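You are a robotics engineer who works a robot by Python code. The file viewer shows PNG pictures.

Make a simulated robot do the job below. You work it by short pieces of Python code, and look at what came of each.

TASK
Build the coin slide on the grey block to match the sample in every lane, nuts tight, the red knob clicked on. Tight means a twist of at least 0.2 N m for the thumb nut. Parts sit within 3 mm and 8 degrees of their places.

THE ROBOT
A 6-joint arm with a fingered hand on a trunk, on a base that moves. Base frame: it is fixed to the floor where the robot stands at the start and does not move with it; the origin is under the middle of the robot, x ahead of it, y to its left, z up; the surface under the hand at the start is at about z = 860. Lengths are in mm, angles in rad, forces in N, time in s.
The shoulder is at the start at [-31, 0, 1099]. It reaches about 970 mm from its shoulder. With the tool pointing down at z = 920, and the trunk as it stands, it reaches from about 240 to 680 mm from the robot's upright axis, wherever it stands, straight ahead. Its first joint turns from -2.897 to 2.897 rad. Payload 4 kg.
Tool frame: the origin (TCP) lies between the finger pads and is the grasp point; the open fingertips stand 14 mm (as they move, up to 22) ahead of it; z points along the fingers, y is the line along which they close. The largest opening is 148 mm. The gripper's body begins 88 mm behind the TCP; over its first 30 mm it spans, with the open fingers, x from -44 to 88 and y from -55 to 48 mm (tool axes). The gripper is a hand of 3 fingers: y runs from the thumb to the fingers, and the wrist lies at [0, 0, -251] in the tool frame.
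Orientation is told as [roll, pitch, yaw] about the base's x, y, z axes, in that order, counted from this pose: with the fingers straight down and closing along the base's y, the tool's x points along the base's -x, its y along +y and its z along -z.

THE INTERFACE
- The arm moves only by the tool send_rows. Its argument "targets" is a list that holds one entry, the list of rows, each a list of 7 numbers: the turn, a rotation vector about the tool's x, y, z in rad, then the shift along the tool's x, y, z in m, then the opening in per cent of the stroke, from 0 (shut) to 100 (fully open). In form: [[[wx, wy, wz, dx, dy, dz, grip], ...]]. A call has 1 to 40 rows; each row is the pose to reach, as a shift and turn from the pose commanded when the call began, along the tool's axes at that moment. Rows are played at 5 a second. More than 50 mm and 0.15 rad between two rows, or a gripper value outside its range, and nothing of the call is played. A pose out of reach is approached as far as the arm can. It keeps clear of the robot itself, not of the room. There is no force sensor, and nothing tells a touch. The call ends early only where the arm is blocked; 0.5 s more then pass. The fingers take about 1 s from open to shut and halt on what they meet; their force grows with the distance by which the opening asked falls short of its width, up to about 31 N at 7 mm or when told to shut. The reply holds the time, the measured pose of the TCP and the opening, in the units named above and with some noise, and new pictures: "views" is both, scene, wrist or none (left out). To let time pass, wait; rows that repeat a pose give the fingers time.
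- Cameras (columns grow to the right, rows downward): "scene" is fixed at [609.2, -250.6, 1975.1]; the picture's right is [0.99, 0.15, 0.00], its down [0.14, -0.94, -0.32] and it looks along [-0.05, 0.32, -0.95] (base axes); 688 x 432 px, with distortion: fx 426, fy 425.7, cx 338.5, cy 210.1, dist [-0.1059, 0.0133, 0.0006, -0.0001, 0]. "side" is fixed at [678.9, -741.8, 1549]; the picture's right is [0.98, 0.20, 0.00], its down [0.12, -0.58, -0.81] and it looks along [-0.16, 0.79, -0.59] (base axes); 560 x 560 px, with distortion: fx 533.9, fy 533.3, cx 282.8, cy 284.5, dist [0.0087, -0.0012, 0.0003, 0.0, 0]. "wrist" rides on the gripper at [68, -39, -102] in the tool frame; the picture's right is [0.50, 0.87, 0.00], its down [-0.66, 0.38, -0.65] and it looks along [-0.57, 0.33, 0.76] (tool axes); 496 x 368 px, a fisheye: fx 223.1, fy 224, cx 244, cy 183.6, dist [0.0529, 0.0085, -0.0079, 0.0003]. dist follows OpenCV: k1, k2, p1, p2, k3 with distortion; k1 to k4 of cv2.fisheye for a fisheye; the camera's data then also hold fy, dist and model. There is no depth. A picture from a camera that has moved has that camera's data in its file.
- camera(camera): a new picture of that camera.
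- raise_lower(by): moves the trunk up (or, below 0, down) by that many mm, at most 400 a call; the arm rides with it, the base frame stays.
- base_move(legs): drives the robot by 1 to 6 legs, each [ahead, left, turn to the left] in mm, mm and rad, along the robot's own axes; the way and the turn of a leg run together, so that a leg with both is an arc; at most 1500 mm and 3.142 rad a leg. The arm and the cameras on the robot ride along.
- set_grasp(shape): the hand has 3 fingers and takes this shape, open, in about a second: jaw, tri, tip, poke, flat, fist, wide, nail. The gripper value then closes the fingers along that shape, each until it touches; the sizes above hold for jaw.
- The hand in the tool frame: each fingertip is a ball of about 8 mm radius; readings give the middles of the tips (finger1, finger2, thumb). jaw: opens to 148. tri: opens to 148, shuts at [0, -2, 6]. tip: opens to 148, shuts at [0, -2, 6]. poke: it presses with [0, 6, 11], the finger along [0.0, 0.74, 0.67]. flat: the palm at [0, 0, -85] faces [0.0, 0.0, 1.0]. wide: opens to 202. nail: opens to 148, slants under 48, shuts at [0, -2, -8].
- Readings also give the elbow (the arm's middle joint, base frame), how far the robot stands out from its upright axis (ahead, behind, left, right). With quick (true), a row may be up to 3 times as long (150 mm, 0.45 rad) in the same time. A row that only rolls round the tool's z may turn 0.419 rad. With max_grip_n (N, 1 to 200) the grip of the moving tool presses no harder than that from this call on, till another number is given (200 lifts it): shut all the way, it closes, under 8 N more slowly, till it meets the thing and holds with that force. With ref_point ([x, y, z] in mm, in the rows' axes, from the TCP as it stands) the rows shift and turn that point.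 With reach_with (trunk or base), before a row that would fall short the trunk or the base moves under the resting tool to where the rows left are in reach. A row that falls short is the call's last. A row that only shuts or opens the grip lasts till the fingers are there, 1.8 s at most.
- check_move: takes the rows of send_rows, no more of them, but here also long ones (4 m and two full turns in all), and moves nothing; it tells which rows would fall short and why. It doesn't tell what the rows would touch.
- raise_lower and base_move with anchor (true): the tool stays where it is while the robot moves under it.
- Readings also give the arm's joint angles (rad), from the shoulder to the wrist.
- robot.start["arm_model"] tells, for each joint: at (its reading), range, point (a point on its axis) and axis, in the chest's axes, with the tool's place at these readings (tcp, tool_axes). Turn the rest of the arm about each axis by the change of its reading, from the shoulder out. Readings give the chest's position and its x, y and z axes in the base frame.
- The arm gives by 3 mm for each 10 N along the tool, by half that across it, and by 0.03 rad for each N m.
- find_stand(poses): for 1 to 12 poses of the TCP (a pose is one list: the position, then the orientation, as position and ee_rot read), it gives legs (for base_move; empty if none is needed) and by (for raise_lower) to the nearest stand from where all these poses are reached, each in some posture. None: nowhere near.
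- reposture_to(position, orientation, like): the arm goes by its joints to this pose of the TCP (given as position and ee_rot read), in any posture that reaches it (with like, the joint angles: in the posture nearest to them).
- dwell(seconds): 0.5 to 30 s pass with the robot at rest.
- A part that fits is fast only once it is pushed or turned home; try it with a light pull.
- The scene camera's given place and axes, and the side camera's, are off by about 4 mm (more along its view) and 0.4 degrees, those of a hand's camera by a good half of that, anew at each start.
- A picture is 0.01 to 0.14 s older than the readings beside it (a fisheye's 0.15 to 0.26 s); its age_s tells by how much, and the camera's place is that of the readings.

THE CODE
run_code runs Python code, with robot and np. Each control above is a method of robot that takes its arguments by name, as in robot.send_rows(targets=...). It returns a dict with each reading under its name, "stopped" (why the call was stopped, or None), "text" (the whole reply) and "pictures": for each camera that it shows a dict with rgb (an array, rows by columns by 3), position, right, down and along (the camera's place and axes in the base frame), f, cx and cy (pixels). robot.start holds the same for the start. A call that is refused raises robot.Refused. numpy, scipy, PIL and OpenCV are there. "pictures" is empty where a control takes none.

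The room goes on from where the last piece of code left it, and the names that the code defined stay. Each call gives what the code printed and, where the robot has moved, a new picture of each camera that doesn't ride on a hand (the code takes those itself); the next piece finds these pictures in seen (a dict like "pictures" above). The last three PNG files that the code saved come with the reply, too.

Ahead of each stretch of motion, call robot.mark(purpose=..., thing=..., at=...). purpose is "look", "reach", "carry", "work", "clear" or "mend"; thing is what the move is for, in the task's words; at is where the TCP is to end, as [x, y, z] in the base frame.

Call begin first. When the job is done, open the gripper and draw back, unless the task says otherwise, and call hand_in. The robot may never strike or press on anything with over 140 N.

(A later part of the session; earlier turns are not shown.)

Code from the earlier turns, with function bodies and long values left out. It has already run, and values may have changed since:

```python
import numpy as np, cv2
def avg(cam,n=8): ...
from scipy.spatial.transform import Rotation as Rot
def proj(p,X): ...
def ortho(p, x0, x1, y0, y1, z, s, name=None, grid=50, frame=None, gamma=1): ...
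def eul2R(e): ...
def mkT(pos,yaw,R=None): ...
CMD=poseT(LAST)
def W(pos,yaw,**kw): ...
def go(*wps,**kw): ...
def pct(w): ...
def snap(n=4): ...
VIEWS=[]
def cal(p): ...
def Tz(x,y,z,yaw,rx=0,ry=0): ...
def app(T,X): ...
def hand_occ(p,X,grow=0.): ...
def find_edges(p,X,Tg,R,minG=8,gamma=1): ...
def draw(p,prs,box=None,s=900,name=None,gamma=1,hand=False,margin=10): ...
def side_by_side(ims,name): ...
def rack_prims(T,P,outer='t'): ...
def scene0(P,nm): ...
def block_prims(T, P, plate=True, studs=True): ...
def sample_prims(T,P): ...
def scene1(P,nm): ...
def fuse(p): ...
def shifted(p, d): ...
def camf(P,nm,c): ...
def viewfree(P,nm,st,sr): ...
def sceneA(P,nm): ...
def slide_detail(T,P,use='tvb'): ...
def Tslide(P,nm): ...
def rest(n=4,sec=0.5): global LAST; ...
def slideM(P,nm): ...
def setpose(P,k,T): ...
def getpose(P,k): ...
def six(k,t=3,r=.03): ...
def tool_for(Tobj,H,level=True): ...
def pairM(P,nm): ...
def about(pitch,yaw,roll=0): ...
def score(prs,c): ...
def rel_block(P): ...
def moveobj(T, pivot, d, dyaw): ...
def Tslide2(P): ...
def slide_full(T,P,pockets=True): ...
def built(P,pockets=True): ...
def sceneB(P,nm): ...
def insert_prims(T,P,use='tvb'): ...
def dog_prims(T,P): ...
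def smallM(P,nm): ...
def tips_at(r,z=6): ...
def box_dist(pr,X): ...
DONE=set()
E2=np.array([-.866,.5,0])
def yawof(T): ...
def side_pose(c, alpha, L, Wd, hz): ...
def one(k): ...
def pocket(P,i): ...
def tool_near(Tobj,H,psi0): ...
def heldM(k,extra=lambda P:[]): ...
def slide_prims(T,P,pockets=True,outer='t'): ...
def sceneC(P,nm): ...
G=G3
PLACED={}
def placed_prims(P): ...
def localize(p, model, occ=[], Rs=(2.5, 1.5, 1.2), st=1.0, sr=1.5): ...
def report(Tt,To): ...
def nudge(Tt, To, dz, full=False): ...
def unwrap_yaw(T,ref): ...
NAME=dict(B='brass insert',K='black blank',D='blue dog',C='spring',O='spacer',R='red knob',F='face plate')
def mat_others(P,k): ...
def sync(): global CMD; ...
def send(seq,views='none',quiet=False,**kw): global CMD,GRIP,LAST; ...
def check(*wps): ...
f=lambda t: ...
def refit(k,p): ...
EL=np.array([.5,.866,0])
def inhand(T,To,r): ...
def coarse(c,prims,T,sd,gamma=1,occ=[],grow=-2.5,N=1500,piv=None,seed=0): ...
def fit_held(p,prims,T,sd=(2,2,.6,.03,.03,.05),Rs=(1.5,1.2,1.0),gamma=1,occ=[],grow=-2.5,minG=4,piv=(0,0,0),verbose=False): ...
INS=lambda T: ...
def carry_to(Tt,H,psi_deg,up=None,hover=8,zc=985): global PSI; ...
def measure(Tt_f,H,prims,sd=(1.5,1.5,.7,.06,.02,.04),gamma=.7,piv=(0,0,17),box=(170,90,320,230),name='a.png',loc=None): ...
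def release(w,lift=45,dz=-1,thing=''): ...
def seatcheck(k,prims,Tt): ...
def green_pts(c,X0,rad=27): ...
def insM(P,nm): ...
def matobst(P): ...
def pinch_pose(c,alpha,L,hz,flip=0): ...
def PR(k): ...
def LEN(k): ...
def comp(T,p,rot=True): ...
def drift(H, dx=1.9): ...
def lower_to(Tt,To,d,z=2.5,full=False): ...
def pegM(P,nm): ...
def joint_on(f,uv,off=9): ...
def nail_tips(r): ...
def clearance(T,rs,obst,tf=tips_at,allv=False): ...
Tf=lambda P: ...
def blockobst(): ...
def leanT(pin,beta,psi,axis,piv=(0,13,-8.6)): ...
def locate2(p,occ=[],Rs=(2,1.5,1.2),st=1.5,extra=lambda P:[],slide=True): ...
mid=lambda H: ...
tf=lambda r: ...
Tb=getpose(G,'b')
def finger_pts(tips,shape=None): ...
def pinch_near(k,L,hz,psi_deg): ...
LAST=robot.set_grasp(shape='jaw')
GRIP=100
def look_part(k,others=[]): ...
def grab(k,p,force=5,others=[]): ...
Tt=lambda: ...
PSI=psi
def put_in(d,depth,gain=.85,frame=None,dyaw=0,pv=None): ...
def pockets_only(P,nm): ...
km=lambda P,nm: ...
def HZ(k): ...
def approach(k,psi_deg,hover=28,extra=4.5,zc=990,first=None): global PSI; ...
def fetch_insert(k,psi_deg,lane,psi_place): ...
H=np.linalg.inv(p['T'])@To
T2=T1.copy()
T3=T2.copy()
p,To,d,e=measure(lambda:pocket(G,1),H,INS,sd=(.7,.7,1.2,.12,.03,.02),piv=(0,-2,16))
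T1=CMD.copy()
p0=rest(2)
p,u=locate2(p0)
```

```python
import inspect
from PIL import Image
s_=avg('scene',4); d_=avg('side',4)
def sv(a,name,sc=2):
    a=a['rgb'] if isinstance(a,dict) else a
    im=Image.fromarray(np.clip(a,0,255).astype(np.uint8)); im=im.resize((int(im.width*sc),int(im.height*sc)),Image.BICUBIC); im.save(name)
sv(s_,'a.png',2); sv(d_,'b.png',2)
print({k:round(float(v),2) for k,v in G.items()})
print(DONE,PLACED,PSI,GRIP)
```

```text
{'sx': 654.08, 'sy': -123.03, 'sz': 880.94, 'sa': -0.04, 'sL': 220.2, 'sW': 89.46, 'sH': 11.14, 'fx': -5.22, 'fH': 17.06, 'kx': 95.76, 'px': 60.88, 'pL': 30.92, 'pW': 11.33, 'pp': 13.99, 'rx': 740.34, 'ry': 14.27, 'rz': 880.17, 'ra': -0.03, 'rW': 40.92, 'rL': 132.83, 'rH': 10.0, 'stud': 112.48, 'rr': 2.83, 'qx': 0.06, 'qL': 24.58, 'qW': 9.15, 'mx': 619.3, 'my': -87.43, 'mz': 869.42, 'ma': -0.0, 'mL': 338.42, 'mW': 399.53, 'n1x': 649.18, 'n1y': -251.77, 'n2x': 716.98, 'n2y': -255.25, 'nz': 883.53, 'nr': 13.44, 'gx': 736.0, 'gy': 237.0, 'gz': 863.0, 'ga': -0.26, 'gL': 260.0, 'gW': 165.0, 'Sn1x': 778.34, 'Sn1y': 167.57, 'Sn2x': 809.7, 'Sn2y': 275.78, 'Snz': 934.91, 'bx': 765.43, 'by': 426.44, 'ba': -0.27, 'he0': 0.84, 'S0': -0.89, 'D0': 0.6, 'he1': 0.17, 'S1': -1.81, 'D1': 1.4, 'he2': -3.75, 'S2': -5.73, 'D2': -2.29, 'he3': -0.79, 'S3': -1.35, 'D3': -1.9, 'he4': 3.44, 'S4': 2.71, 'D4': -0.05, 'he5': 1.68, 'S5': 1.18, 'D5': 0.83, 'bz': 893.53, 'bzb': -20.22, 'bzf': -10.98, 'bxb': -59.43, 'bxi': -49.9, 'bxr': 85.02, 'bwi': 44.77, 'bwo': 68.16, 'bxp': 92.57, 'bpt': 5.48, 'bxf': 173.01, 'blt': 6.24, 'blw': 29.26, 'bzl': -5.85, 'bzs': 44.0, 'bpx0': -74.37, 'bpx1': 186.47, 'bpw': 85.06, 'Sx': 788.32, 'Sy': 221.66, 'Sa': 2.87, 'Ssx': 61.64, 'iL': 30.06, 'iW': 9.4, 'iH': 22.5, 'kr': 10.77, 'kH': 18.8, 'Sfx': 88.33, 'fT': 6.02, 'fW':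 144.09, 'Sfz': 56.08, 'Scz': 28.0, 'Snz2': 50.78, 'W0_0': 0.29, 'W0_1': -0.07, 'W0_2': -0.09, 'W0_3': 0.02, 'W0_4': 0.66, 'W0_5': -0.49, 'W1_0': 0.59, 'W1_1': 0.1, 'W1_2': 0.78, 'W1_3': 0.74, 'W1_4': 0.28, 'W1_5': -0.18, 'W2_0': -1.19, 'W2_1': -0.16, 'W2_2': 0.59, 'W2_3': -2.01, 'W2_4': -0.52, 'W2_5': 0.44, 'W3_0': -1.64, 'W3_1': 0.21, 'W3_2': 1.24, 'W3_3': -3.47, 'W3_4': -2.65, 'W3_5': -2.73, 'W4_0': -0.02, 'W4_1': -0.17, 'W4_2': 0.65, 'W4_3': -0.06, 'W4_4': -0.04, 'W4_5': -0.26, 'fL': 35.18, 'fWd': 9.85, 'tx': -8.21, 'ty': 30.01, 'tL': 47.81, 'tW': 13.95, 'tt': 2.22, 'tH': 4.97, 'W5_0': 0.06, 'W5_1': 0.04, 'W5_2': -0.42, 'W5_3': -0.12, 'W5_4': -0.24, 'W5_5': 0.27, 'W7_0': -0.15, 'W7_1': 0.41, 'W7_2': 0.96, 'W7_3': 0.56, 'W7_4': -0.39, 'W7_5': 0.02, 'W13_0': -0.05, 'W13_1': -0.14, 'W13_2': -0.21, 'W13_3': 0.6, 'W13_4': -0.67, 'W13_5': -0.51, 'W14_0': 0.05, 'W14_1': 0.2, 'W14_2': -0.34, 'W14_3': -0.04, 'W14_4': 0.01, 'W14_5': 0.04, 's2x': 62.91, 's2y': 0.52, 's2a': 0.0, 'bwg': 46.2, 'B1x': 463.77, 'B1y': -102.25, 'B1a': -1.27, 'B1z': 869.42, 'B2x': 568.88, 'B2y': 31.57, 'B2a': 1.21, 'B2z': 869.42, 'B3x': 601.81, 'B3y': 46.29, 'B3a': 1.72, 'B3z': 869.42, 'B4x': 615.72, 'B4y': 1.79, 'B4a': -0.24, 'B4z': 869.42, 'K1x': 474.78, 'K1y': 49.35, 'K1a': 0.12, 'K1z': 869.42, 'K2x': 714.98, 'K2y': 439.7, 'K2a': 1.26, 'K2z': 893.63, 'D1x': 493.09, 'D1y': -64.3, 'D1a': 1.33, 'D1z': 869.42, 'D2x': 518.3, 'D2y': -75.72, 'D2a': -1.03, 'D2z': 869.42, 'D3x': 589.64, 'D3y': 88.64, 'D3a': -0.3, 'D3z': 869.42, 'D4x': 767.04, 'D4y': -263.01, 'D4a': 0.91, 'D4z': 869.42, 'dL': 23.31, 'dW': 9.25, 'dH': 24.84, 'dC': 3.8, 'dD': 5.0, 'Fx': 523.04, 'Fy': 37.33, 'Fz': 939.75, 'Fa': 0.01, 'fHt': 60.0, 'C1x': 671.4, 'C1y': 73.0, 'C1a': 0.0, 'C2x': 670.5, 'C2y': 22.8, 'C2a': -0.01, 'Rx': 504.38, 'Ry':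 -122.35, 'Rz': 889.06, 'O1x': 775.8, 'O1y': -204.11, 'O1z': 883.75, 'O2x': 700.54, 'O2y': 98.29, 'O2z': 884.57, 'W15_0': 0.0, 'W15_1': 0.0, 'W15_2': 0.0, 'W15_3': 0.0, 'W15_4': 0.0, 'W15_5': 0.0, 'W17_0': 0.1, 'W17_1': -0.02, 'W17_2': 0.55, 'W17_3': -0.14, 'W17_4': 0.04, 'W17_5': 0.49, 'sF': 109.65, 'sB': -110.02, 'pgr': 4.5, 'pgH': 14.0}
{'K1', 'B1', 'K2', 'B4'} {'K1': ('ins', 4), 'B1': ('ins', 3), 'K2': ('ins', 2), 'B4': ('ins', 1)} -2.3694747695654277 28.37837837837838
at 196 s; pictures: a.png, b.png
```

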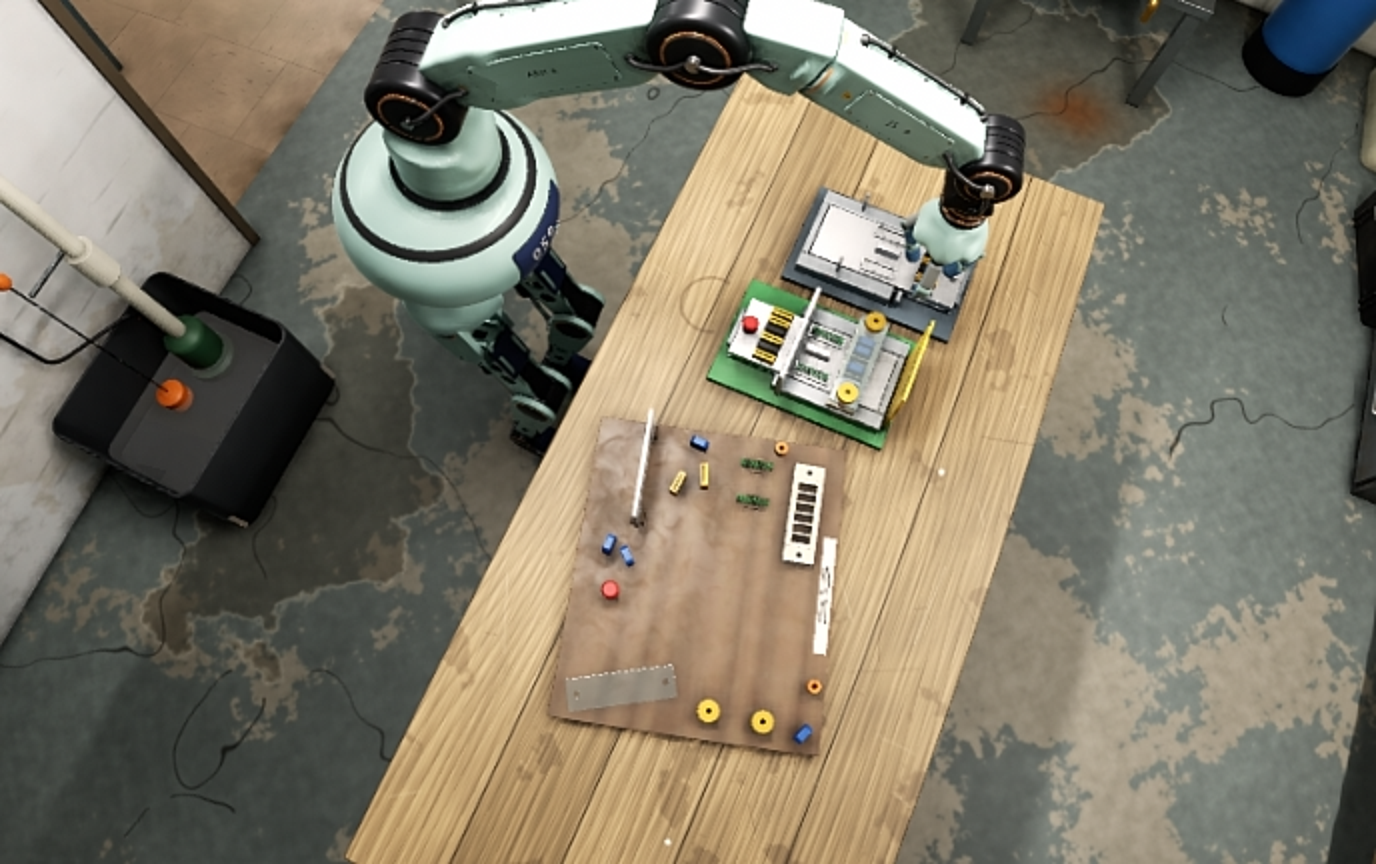

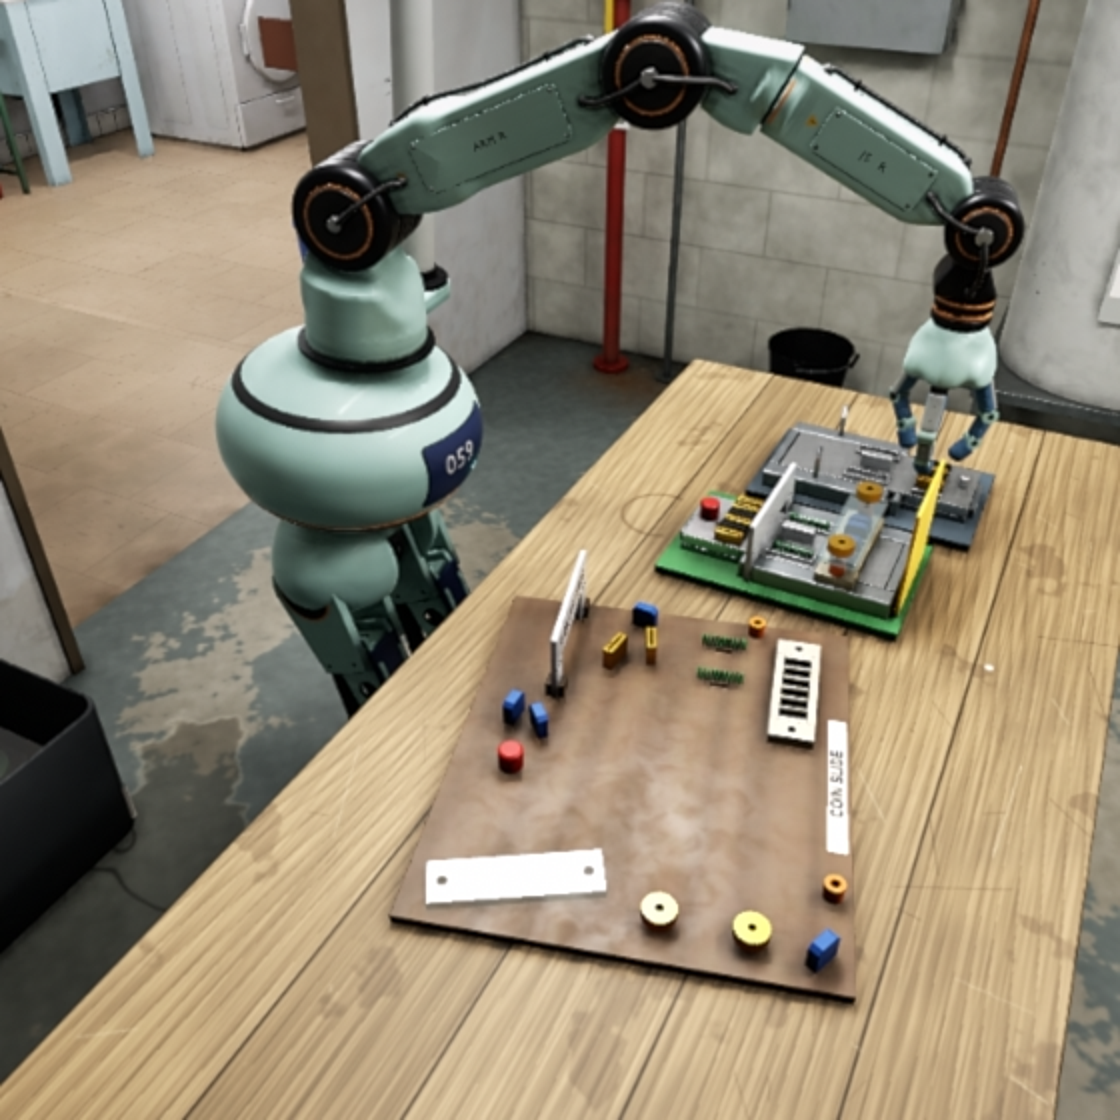

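```python
def pinch_pose(c,alpha,L,hz,flip=0):
    rc=(L/2+8)/.866; psi=alpha-np.radians(120)+flip*np.pi; R=eul2R([0,0,psi])
    return mkT(np.array([c[0],c[1],hz+6])+R@(E2*(rc/2+0.7)),psi),psi,rc
for k in('B2','B3'):
    for f in range(-2,2):
        Tg,psi,rc=pinch_pose([G[k+'x'],G[k+'y']],G[k+'a'],LEN(k),G[k+'z']+HZ(k),f)
        ob=matobst(G); ob.pop(k)
        print(k,np.degrees(psi).round(1),clearance(Tg,[rc+4.5,rc,15,8],ob,allv=True)[:3])
print(list(matobst(G).keys()))
bo=blockobst()
for lane in(0,5):
    P_=pocket(G,lane)
    for f in range(-2,2):
        Tg,psi,rc=pinch_pose(P_[:2,3],G['ba'],30,P_[2,3]-5+16.5,f)
        print(lane,np.degrees(psi).round(1),clearance(Tg,[rc+3,rc,15,8],bo,allv=True)[:3])
```

```text
B2 -410.6 [(-1.0, 'F', 'T', 18, 31.1), (0.1, 'B3', 'F2', 3, 8.0), (8.0, 'D3', 'F1', 8, 31.1)]
B2 -230.6 [(-13.2, 'F', 'F2', 13, 8.0), (2.8, 'B3', 'T', 4, 31.1), (14.7, 'D3', 'T', 6, 31.1)]
B2 -50.6 [(-1.0, 'F', 'T', 18, 31.1), (0.1, 'B3', 'F2', 3, 8.0), (8.0, 'D3', 'F1', 8, 31.1)]
B2 129.4 [(-13.2, 'F', 'F2', 13, 8.0), (2.8, 'B3', 'T', 4, 31.1), (14.7, 'D3', 'T', 6, 31.1)]
B3 -381.7 [(-5.7, 'D3', 'F1', 4, 31.1), (6.3, 'C1', 'F2', 0, 31.1), (15.5, 'C2', 'F2', 0, 31.1)]
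B3 -201.7 [(-13.2, 'B2', 'F2', 0, 15.0), (-7.1, 'F', 'F2', 18, 31.1), (-3.8, 'D3', 'T', 2, 31.1)]
B3 -21.7 [(-5.7, 'D3', 'F1', 4, 31.1), (6.3, 'C1', 'F2', 0, 31.1), (15.5, 'C2', 'F2', 0, 31.1)]
B3 158.3 [(-13.2, 'B2', 'F2', 0, 15.0), (-7.1, 'F', 'F2', 18, 31.1), (-3.8, 'D3', 'T', 2, 31.1)]
['B2', 'B3', 'D1', 'D2', 'D3', 'D4', 'F', 'C1', 'C2', 'R', 'O2', 'rack']
0 -495.6 [(2.0, 'slide', 'F1', 0, 29.6), (3.2, 'placed', 'T', 0, 26.6), (6.0, 'block', 'T', 0, 26.6)]
0 -315.6 [(-9.4, 'placed', 'F2', 0, 29.6), (2.0, 'slide', 'F1', 0, 29.6), (5.6, 'block', 'F1', 0, 29.6)]
0 -135.6 [(2.0, 'slide', 'F1', 0, 29.6), (3.2, 'placed', 'T', 0, 26.6), (6.0, 'block', 'T', 0, 26.6)]
0 44.4 [(-9.4, 'placed', 'F2', 0, 29.6), (2.0, 'slide', 'F1', 0, 29.6), (5.6, 'block', 'F1', 0, 29.6)]
5 -495.6 [(-9.4, 'placed', 'F2', 0, 29.6), (2.0, 'slide', 'F1', 0, 29.6), (4.8, 'block', 'T', 0, 29.6)]
5 -315.6 [(2.0, 'slide', 'F1', 0, 29.6), (3.2, 'placed', 'T', 0, 26.6), (5.1, 'block', 'F1', 0, 26.6)]
5 -135.6 [(-9.4, 'placed', 'F2', 0, 29.6), (2.0, 'slide', 'F1', 0, 29.6), (4.8, 'block', 'T', 0, 29.6)]
5 44.4 [(2.0, 'slide', 'F1', 0, 29.6), (3.2, 'placed', 'T', 0, 26.6), (5.1, 'block', 'F1', 0, 26.6)]
at 196 s; pictures: none, as the robot has not moved
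```

```python
k='B2'; Tg,psi,rc=pinch_near(k,LEN(k),HZ(k),-51); ob=matobst(G); ob.pop(k)
for r in(30.5,30,29.5,28,26.6,24,22,20,18,15,12): print(r,clearance(Tg,[r],ob,allv=True)[:2])
print(np.round(finger_pts(tips_at(30))[54:],1))
k='D3'; 
for f in range(-3,1):
    Tg,psi,rc=pinch_pose([G[k+'x'],G[k+'y']],G[k+'a'],LEN(k),G[k+'z']+HZ(k),f); ob=matobst(G); ob.pop(k); ob.pop('B2')
    print(np.degrees(psi).round(1),clearance(Tg,[rc+4,rc,rc-6],ob,allv=True)[:3])
```

```text
30.5 [(-0.7, 'F', 'T', 18, 30.5), (6.8, 'B3', 'F2', 0, 30.5)]
30 [(-0.5, 'F', 'T', 18, 30.0), (6.6, 'B3', 'F2', 0, 30.0)]
29.5 [(-0.3, 'F', 'T', 18, 29.5), (6.3, 'B3', 'F2', 0, 29.5)]
28 [(0.4, 'F', 'T', 18, 28.0), (5.6, 'B3', 'F2', 0, 28.0)]
26.6 [(1.0, 'F', 'T', 18, 26.6), (4.9, 'B3', 'F2', 0, 26.6)]
24 [(2.1, 'F', 'T', 18, 24.0), (3.7, 'B3', 'F2', 0, 24.0)]
22 [(2.7, 'B3', 'F2', 0, 22.0), (3.0, 'F', 'T', 18, 22.0)]
20 [(1.7, 'B3', 'F2', 0, 20.0), (3.7, 'F', 'T', 18, 20.0)]
18 [(0.9, 'B3', 'F2', 0, 18.0), (4.4, 'F', 'T', 18, 18.0)]
15 [(0.4, 'B3', 'F2', 0, 15.0), (5.5, 'F', 'T', 18, 15.0)]
12 [(0.3, 'B3', 'F2', 2, 12.0), (6.5, 'F', 'T', 18, 12.0)]
[[  0.  -30.    6.    9.5]
 [  0.  -31.2   3.2   9.6]
 [  0.  -32.4   0.4   9.8]
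 [  0.  -33.6  -2.5   9.9]
 [  0.  -34.8  -5.3  10. ]
 [  0.  -36.   -8.1  10.1]
 [  0.  -37.2 -10.9  10.2]
 [  0.  -38.4 -13.7  10.4]
 [  0.  -39.6 -16.6  10.5]
 [  0.  -39.6 -16.6  10. ]
 [  0.  -41.7 -19.9  10.2]
 [  0.  -43.8 -23.2  10.5]
 [  0.  -45.9 -26.5  10.8]
 [  0.  -48.  -29.9  11. ]
 [  0.  -50.2 -33.2  11.2]
 [  0.  -52.3 -36.5  11.5]
 [  0.  -54.4 -39.9  11.8]
 [  0.  -56.5 -43.2  12. ]
 [  0.  -56.5 -43.2  12.5]
 [  0.  -53.9 -50.2  12.6]
 [  0.  -51.4 -57.2  12.6]
 [  0.  -48.8 -64.1  12.7]
 [  0.  -46.2 -71.1  12.8]
 [  0.  -43.7 -78.1  12.8]
 [  0.  -41.1 -85.   12.9]
 [  0.  -38.6 -92.   12.9]
 [  0.  -36.  -99.   13. ]]
-677.2 [(1.7, 'F', 'F1', 18, 26.7), (8.7, 'B3', 'T', 4, 26.7), (27.5, 'C1', 'T', 3, 26.7)]
-497.2 [(4.3, 'B3', 'F2', 0, 16.7), (12.1, 'F', 'T', 18, 26.7), (21.2, 'C1', 'F1', 7, 26.7)]
-317.2 [(1.7, 'F', 'F1', 18, 26.7), (8.7, 'B3', 'T', 4, 26.7), (27.5, 'C1', 'T', 3, 26.7)]
-137.2 [(4.3, 'B3', 'F2', 0, 16.7), (12.1, 'F', 'T', 18, 26.7), (21.2, 'C1', 'F1', 7, 26.7)]
at 196 s; pictures: none, as the robot has not moved
```

```python
TILT={'B2':3.5}
def pinch_near(k,L,hz,psi_deg):
    c=[pinch_pose([G[k+'x'],G[k+'y']],G[k+'a'],L,G[k+'z']+hz,f) for f in range(-3,4)]
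    T,psi,rc=min(c,key=lambda q:abs(np.degrees(q[1])-psi_deg))
    if TILT.get(k):
        e=T[:3,:3]@E2; R=Rot.from_rotvec(np.cross([0,0,1],e)*np.radians(TILT[k])).as_matrix(); pv=np.array([G[k+'x'],G[k+'y'],G[k+'z']+hz])
        T=T.copy(); T[:3,3]=pv+R@(T[:3,3]-pv); T[:3,:3]=R@T[:3,:3]
    return T,psi,rc
def up(T,dz,dx=0,dy=0):
    Q=T.copy(); Q[:3,3]+=[dx,dy,dz]; return Q
def approach(k,psi_deg,hover=28,extra=4.5,zc=990,first=None):
    global PSI
    Tg,psi,rc=pinch_near(k,LEN(k),HZ(k),psi_deg); pg=Tg[:3,3]
    ob=matobst(G); ob.pop(k); cl=clearance(Tg,[rc+extra,rc,rc-6.5],ob,allv=True); print(k,'psi',np.degrees(psi).round(1),'clear',cl[:3]); assert cl[0][0]>1
    y0=unwrap_yaw(CMD,PSI); f=lambda t:y0+(psi-y0)*t; p1=np.array(first or [745,365,zc]); u=(p1-pg)[:2]; u=u/np.linalg.norm(u)
    wp=[W(p1,f(.2),b=70,g=pct(2*(rc+extra)-16)),W([pg[0]+u[0]*60,pg[1]+u[1]*60,zc-5],f(.9),b=50),dict(T=up(Tg,hover+25),b=18),dict(T=up(Tg,hover),v=16)]
    check(*wp); robot.mark(purpose='reach',thing=NAME[k[0]],at=pg.tolist()); go(*wp,quiet=True); PSI=psi
    return look_part(k,mat_others(G,k))
Tg,psi,rc=pinch_near('B2',LEN('B2'),HZ('B2'),-51); ob=matobst(G); ob.pop('B2'); print(clearance(Tg,[rc+3.7,rc,rc-6],ob,allv=True))
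Wp=approach('B2',-51,extra=3.7)
sv(Wp['rgb'],'b.png',2)
```

```text
[(2.0, 'B3', 'F2', 0, 20.6), (2.2, 'F', 'T', 18, 30.3), (8.7, 'D3', 'F1', 8, 30.3), (20.5, 'C2', 'F2', 8, 30.3), (53.8, 'C1', 'F2', 4, 30.3)]
B2 psi -50.6 clear [(1.7, 'B3', 'F2', 0, 20.1), (2.2, 'F', 'T', 18, 30.3), (8.7, 'D3', 'F1', 8, 30.3)]
rest pos [582.07  26.51 920.93] rot [ -32.92   51.29 -888.41] dev [-0.23 -0.01  1.87] [-2.7  0.8 -4.2] w 45.8 [[26.8, 15.1, 4.6], [-25.6, 14.7, 5.9], [-0.3, -30.0, 6.5]]
part in target frame [-0.85 -1.05  0.29] roll,pitch,yaw mrad [-0.  0.  0.]
at 200 s; pictures: scene, side, a.png, b.png
```

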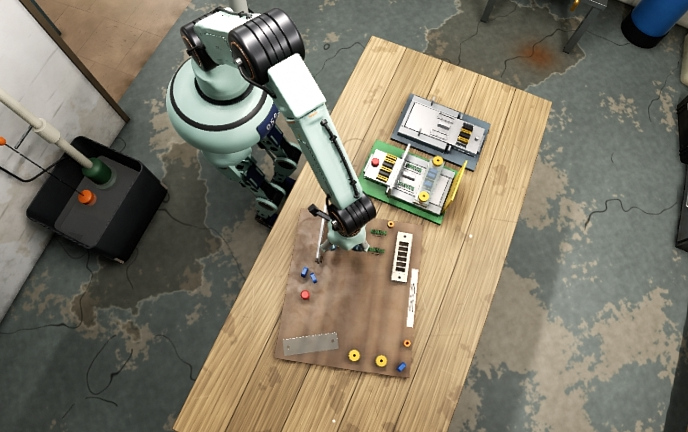

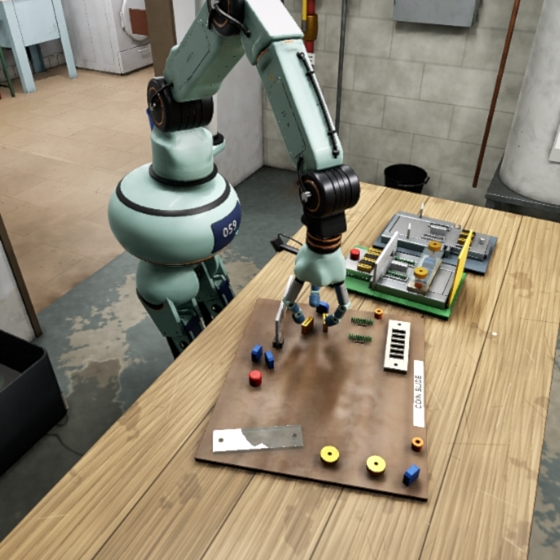

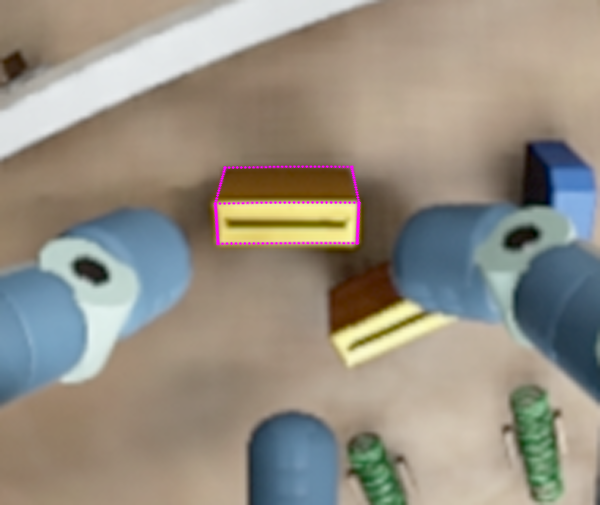

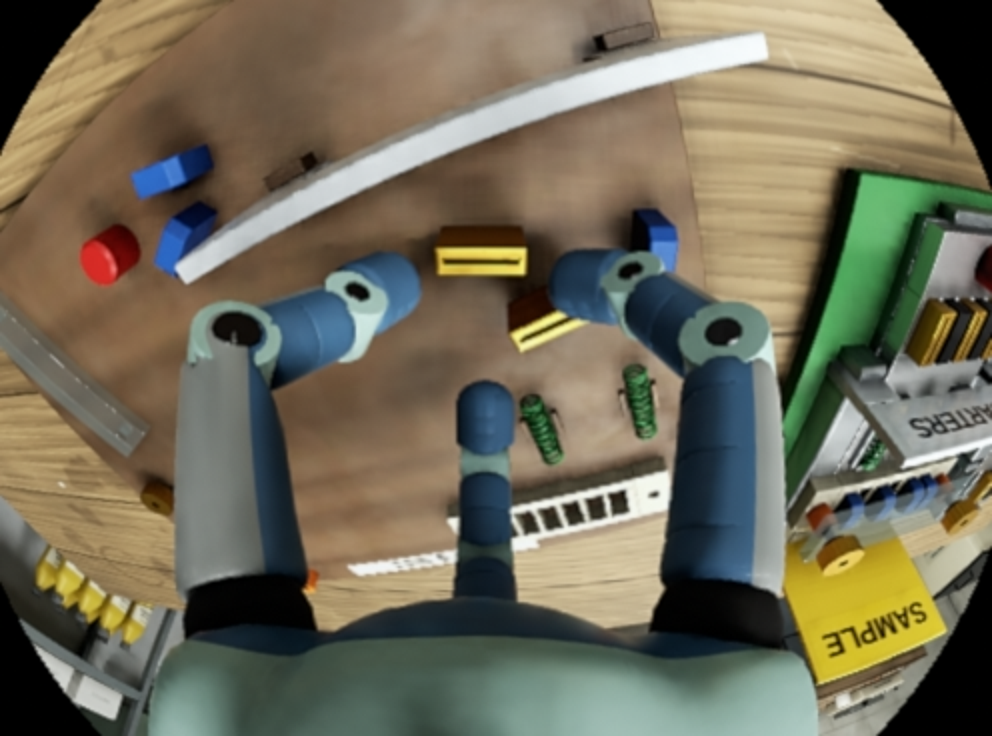

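```python
def grab(k,p,force=5,others=[],part=True):
    Tg,psi,rc=pinch_near(k,LEN(k),HZ(k),np.degrees(PSI))
    T1=comp(Tg,p); T1[2,3]=Tg[2,3]-0.4*(p['T'][2,3]-p['cmd'][2,3])+0.3; T0_=T1.copy(); T0_[2,3]+=14
    go(dict(T=T0_,v=10,b=4),dict(T=T1,v=7),quiet=True)
    q=rest(); T0_=Tz(G[k+'x'],G[k+'y'],G[k+'z'],G[k+'a'])
    To=fit_held(q,PR(k),T0_,sd=(1.5,1.5,.6,.001,.001,.02),gamma=.6,occ=others,grow=-1)
    err=(Tg[:3,3]-T0_[:3,3])-(q['T'][:3,3]-To[:3,3]); print('grasp error',err)
    Hh=np.linalg.inv(q['T'])@To; seq=[]
    if abs(err@(Tg[:3,:3]@E2))>1.0 or abs(err[2])>1.0 or np.linalg.norm(err)>1.8:
        T1=CMD.copy(); T1[:3,3]+=err; seq=[(T1,GRIP)]*2; Tq=q['T'].copy(); Tq[:3,3]+=err; Hh=np.linalg.inv(Tq)@To
    send(seq+[(T1,pct(2*rc-16-13) if part else 0)],max_grip_n=force)
    tp=inhand(np.eye(4),Hh,LAST)
    assert abs(tp[0,1])<3.5 and abs(tp[2,1])<3.5 and abs(abs(tp[0,0]-tp[2,0])-LEN(k)-14)<5
    Hh[:3,3]+=EL*(((np.array(LAST['fingertips'][0])+LAST['fingertips'][2])/2-Hh[:3,3])@EL)
    return drift(Hh,1.6)
def carry_to(Tt,H,psi_deg,up_=None,hover=8,zc=985,**kw):
    global PSI
    up_=kw.get('up',up_)
    Th,psi=tool_near(Tt@Tz(0,0,hover,0),H,np.radians(psi_deg)); ph=Th[:3,3]
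    p0=CMD[:3,3].copy(); y0=unwrap_yaw(CMD,PSI); f=lambda t:y0+(psi-y0)*t
    wp=([dict(T=up(CMD,10),v=6,b=4),dict(T=up(CMD,40),v=16,b=10)] if up_ else [])
    wp+=[W([p0[0]+4,p0[1]+5,zc],f(.05),v=28,b=25),W([720,345,zc+8],f(.8),b=90),W(ph+[-6,0,50],psi,b=25),W(ph,psi,v=14)]
    check(*wp); go(*wp,quiet=True); PSI=psi
k='B2'; lane=0
H=grab(k,Wp,others=mat_others(G,k))
print(LAST['gripper_width'])
q=snap(2); sv(fuse(q)['rgb'],'c.png',2)
```

```text
rest pos [582.86  24.89 890.08] rot [ -32.01   52.08 -878.96] dev [-0.35 -0.48 -0.53] [-4.3  1.4  0.9] w 45.8 [[26.8, 15.1, 4.6], [-25.6, 14.7, 5.9], [-0.3, -30.0, 6.5]]
grasp error [ 0.61 -0.18  0.73]
t 203.4 pos [582.3, 24.8, 889.9] dev [-0.91 -0.57 -0.71] w 32.8 tips [[21.0, 14.8, 6.0], [-15.8, 9.6, 4.0], [0.5, -23.1, 5.1]]
tips in part frame F1,F2,T [[23.2, -2.5, 15.5], [0.4, -31.9, 15.8], [-19.9, -1.5, 16.6]]
32.8
at 203 s; pictures: scene, side, c.png
```

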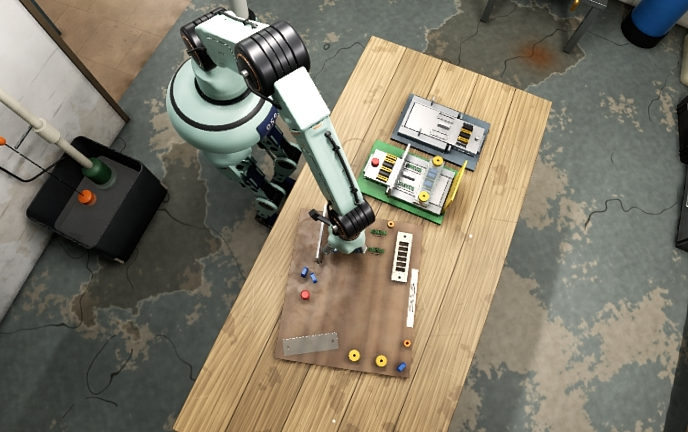

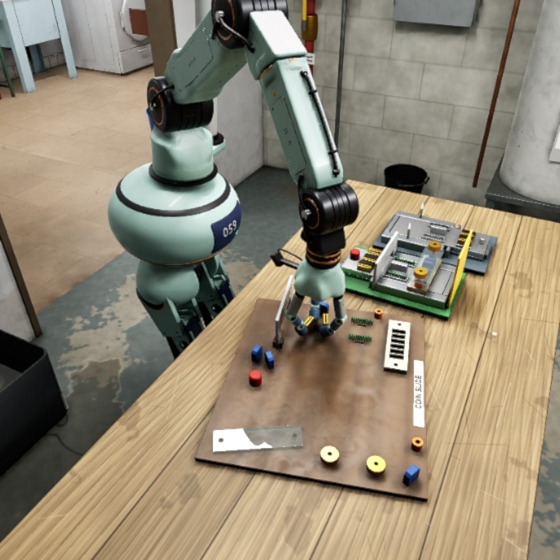

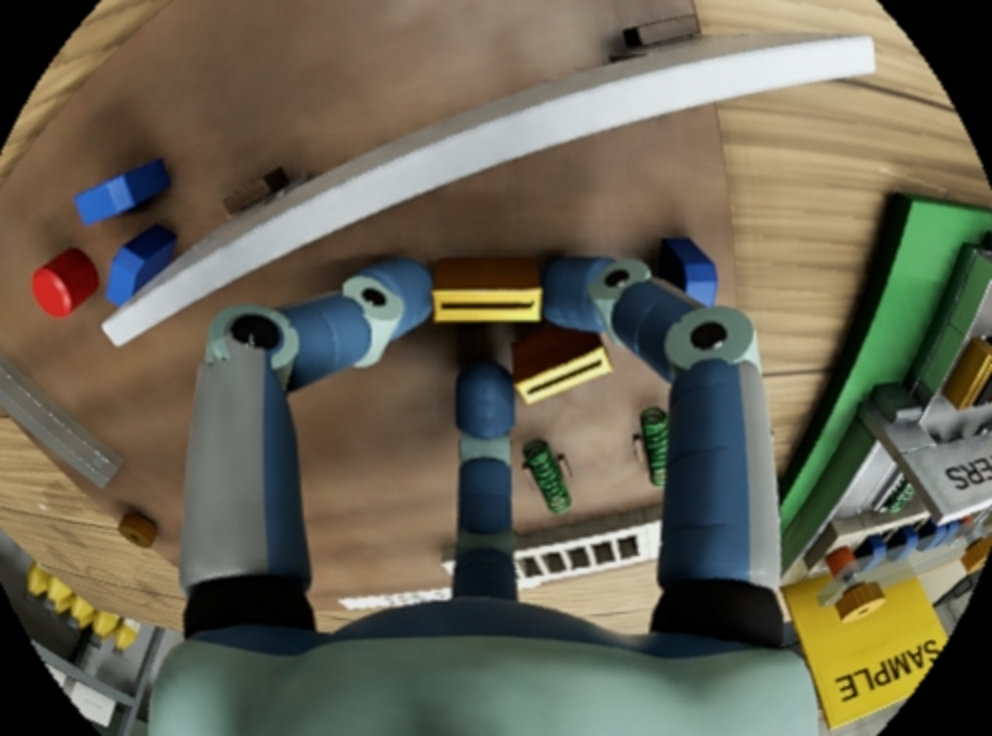

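```python
robot.mark(purpose='carry',thing=NAME['B'],at=(tool_near(pocket(G,lane)@Tz(0,0,-5,0),H,np.radians(-136))[0][:3,3]).tolist())
carry_to(pocket(G,lane),H,-136,up=True,hover=16,zc=990); DONE.add(k)
p,To,d,e=measure(lambda:pocket(G,lane),H,INS,sd=(1.5,2,.7,.13,.02,.05),piv=(0,0,16),name='b.png'); inhand(p['T'],To,p['r'])
```

```text
rest pos [869.86 350.58 931.53] rot [   -3.57    -0.09 -2357.13] dev [-1.09  0.46  0.12] [2.5 2.6 4.1] w 31.5 [[20.6, 13.1, 3.9], [-14.2, 7.6, 3.3], [0.5, -23.1, 5.1]]
view shift [ 1.01 -0.08 -1.2   2.58  3.74 -2.26] slide 62.72 0.47 0.0022
 slip: part in target frame [-0.42 -0.95  0.11] roll,pitch,yaw mrad [-35.   9.  22.]
part in target frame [-0.58 -0.45 15.11] roll,pitch,yaw mrad [-93.  16.  23.]
tips in part frame F1,F2,T [[20.2, -0.6, 17.8], [-2.5, -27.5, 15.6], [-21.2, 0.9, 16.4]]
at 209 s; pictures: scene, side, b.png
```

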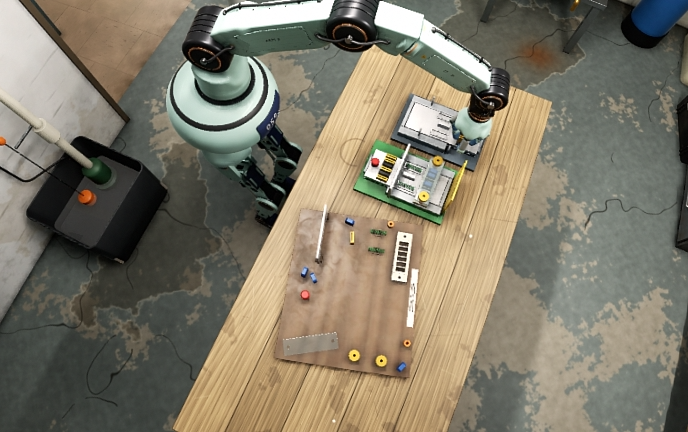

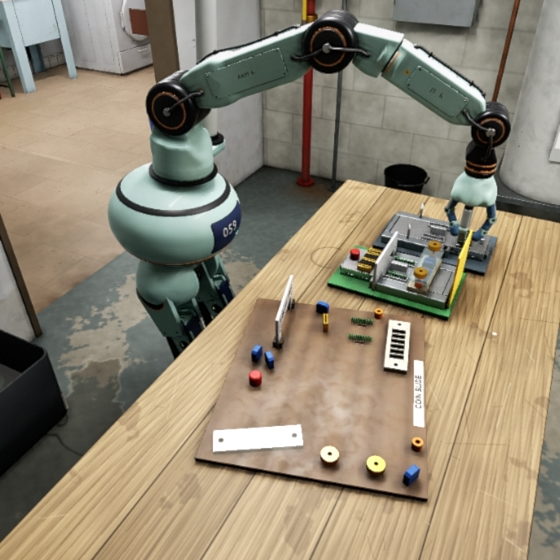

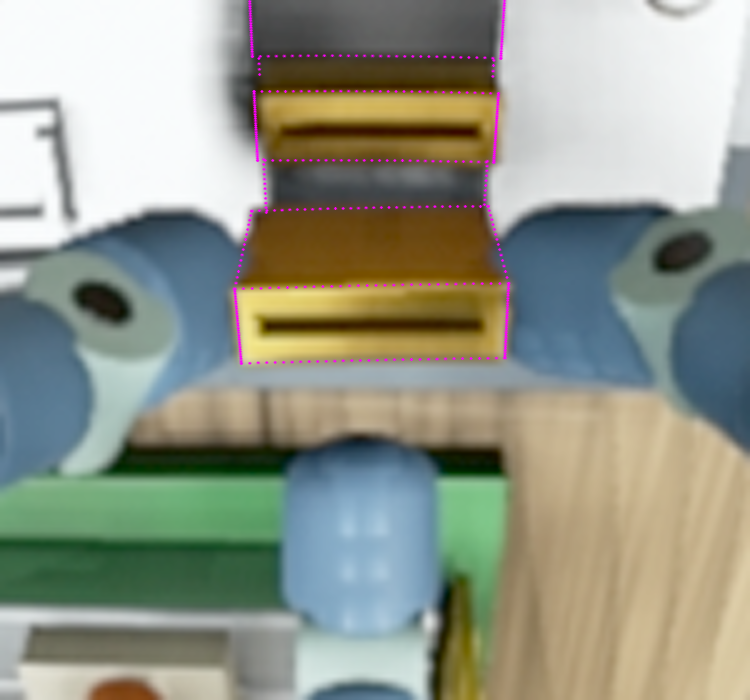

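```python
H=np.linalg.inv(p['T'])@To; lower_to(pocket(G,lane)@Tz(0.2,-0.4,0,0),To,d,z=3)
p,To,d,e=measure(lambda:pocket(G,lane),H,INS,sd=(1,1,.6,.04,.015,.03),piv=(0,0,16),name='b.png'); inhand(p['T'],To,p['r'])
```

```text
rest pos [870.9  350.77 920.01] rot [   -3.86     0.38 -2380.63] dev [-0.6   0.72  0.71] [3.1 2.4 3.4] w 31.5 [[20.6, 13.1, 3.9], [-14.2, 7.6, 3.3], [0.5, -23.1, 5.1]]
view shift [ 1.06 -0.2  -1.11  2.55  4.24 -1.11] slide 62.85 0.42 0.0018
 slip: part in target frame [0.16 0.42 0.19] roll,pitch,yaw mrad [ 27.  -4. -18.]
part in target frame [0.71 0.39 3.83] roll,pitch,yaw mrad [-66.  10. -17.]
tips in part frame F1,F2,T [[20.1, -0.2, 17.6], [-2.1, -27.6, 16.2], [-21.3, 0.6, 16.3]]
at 211 s; pictures: scene, side, b.png
```

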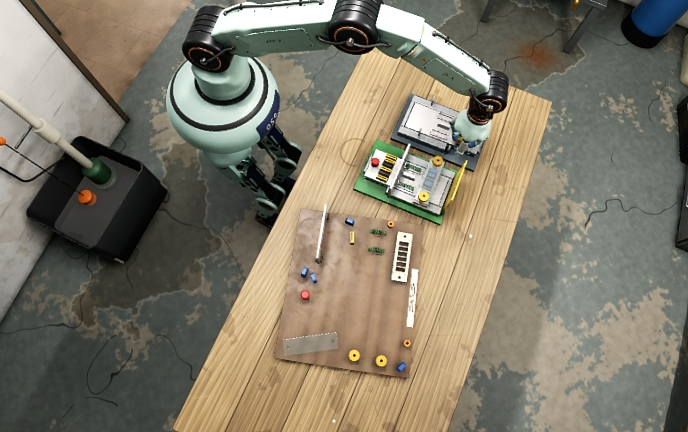

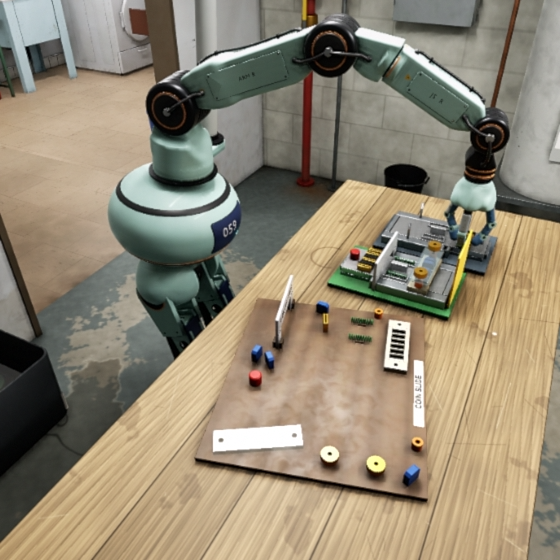

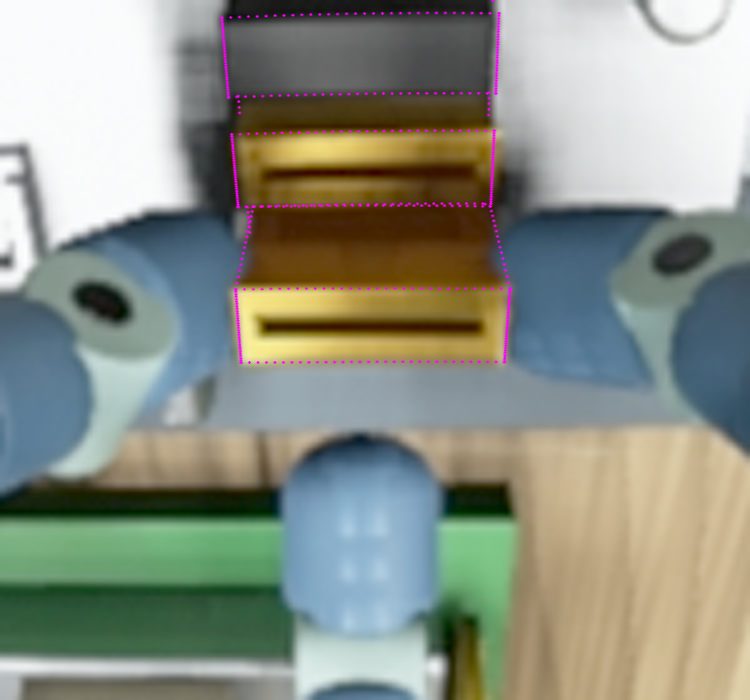

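```python
put_in([0.45,0.4,3.7],5,dyaw=0.007,pv=To[:3,3])
p,To,d,e=measure(lambda:pocket(G,lane),H,INS,sd=(1,1,.8,.04,.015,.03),piv=(0,0,16),name='b.png'); inhand(p['T'],To,p['r'])
```

```text
rest pos [870.23 350.6  910.73] rot [   -3.02     0.29 -2380.39] dev [-0.88  0.81  0.13] [ 2.4  1.9 -3.4] w 31.5 [[20.6, 13.1, 3.9], [-14.2, 7.6, 3.3], [0.5, -23.1, 5.1]]
view shift [ 1.49 -0.24 -0.93  1.97  4.59 -1.37] slide 62.85 0.5 0.0041
 slip: part in target frame [ 0.02  0.32 -0.  ] roll,pitch,yaw mrad [ 2. -0.  1.]
part in target frame [ 0.33 -0.23 -5.47] roll,pitch,yaw mrad [-91.  15.  -1.]
tips in part frame F1,F2,T [[20.2, -0.9, 17.8], [-2.5, -27.8, 15.7], [-21.2, 0.7, 16.4]]
at 213 s; pictures: scene, side, b.png
```

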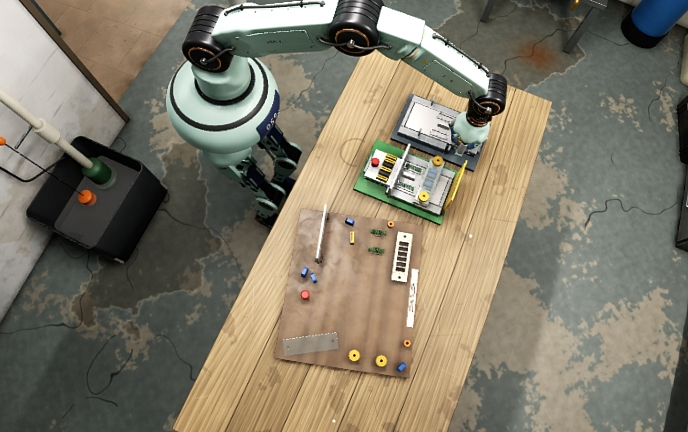

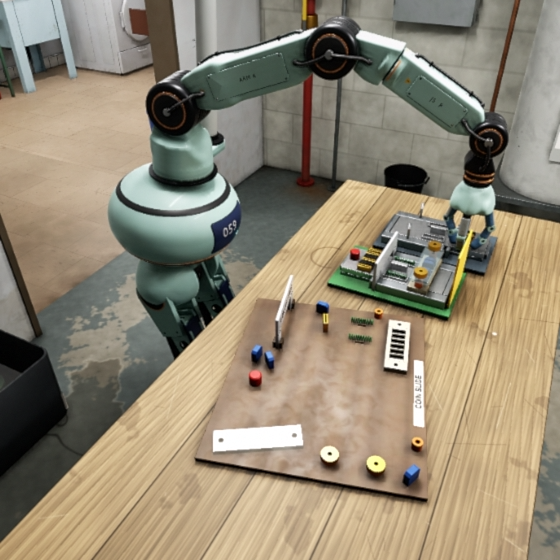

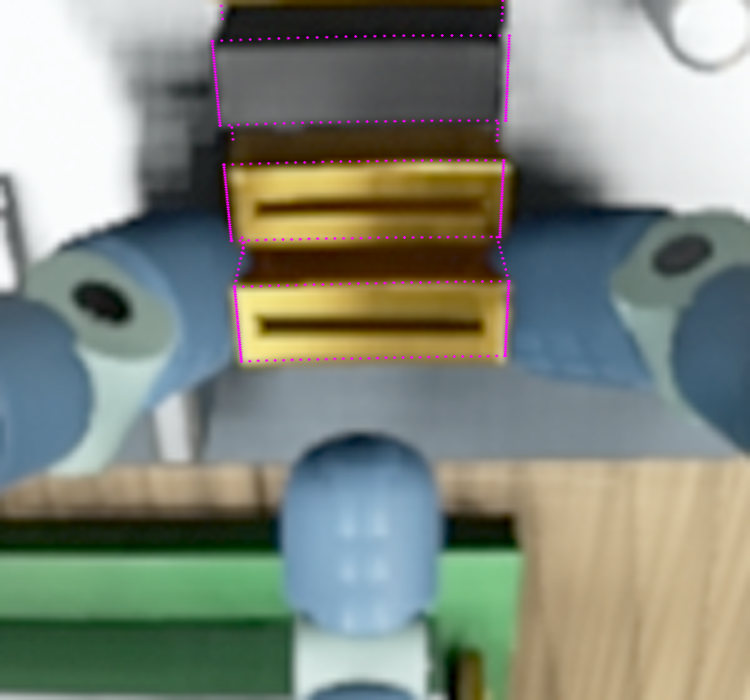

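```python
release(42,dz=0,thing=NAME['B']); PLACED['B2']=('ins',0)
p=rest(); p,u=locate2(p); G.update(u)
draw(cal(p),built(G)[:8]+[dict(q,use='t') for q in placed_prims(G)],(130,40,360,230),900,'a.png',gamma=.6)
# closer look at the springs from the earlier picture
for i,v in enumerate(VIEWS[-6:]): print(i,v['T'][:3,3])
```

```text
rest pos [866.71 349.19 954.31] rot [   -3.78    -0.44 -2380.99] dev [ 0.6  -0.6  -1.28] [ 2.4  2.9 -4. ] w 41.7 [[24.7, 16.0, 6.5], [-25.0, 14.0, 6.0], [0.9, -29.1, 5.6]]
view shift [ 1.56  0.7  -0.01  2.41  4.72 -2.08] slide 62.87 0.53 0.0041
0 [582.86  24.89 890.08]
Traceback (most recent call last):
  File "code111", line 5, in <module>
    for i,v in enumerate(VIEWS[-6:]): print(i,v['T'][:3,3])
                                              ~^^^^^
KeyError: 'T'
at 216 s; pictures: scene, side, a.png
```

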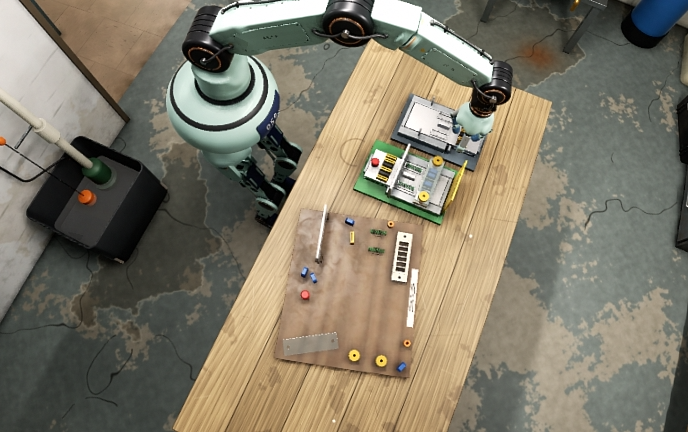

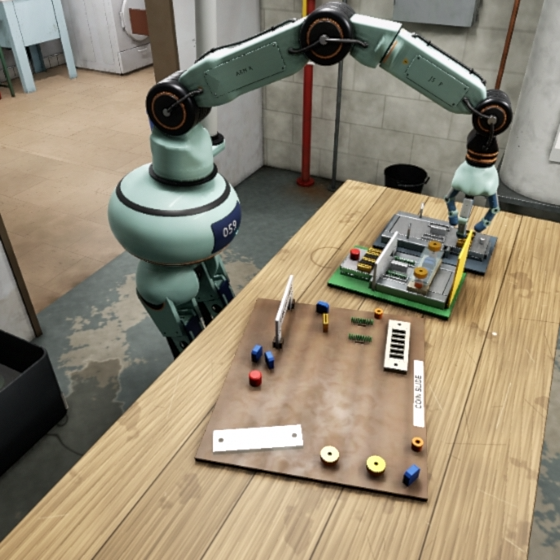

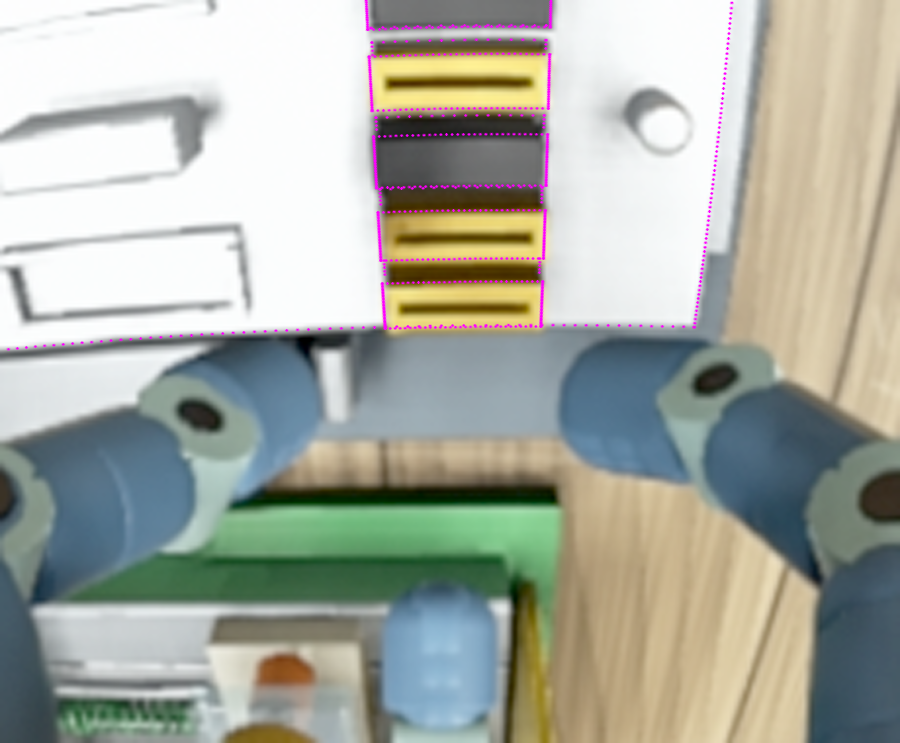

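```python
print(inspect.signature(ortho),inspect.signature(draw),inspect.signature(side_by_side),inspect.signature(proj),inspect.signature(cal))
res=[]
for i,v in enumerate(VIEWS):
    if 'T' not in v: continue
    c=cal(v); dist=np.linalg.norm(np.array(c['position'])-[671,48,875]); px=proj(c,np.array([[671,48,875.]]))[0]
    if dist<230: res.append(i); print(i,v['T'][:3,3],round(yawof(v['T']),2),round(dist),px)
print(Wp['T'][:3,3])
```

```text
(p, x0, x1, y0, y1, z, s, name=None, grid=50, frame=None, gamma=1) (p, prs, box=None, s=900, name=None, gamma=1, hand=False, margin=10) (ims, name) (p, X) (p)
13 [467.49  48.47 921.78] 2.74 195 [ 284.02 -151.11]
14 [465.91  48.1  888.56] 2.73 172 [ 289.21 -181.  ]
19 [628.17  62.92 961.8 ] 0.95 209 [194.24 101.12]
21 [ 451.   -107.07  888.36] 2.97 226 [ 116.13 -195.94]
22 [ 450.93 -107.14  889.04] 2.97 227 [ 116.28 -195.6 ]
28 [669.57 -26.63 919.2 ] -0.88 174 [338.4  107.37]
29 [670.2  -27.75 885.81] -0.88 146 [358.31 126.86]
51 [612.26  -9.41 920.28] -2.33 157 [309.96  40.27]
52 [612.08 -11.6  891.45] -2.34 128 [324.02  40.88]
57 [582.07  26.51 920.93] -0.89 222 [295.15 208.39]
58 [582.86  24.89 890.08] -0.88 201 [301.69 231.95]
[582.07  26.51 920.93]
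at 216 s; pictures: none, as the robot has not moved
```

```python
def crop(v,X,half=45,s=600,gamma=.7):
    c=cal(v) if 'T' in v else v; px=proj(c,np.array([X],float))[0]; x,y=px
    im=Image.fromarray((255*(np.clip(v['rgb'],0,255)/255.)**gamma).astype(np.uint8))
    return im.transform((s,s),Image.EXTENT,(x+.5-half,y+.5-half,x+.5+half,y+.5+half),Image.BICUBIC)
def tile(ims,name,n=3):
    w,h=ims[0].size; R=(len(ims)+n-1)//n; o=Image.new('RGB',(w*min(n,len(ims)),h*R))
    for i,m in enumerate(ims): o.paste(m,((i%n)*w,(i//n)*h))
    o.save(name)
tile([crop(VIEWS[i],[671,22.8,875],45,520) for i in(28,29,52)]+[crop(VIEWS[i],[671,73,875],45,520) for i in(28,52,58)],'a.png')
```

```text
at 216 s; pictures: a.png
```

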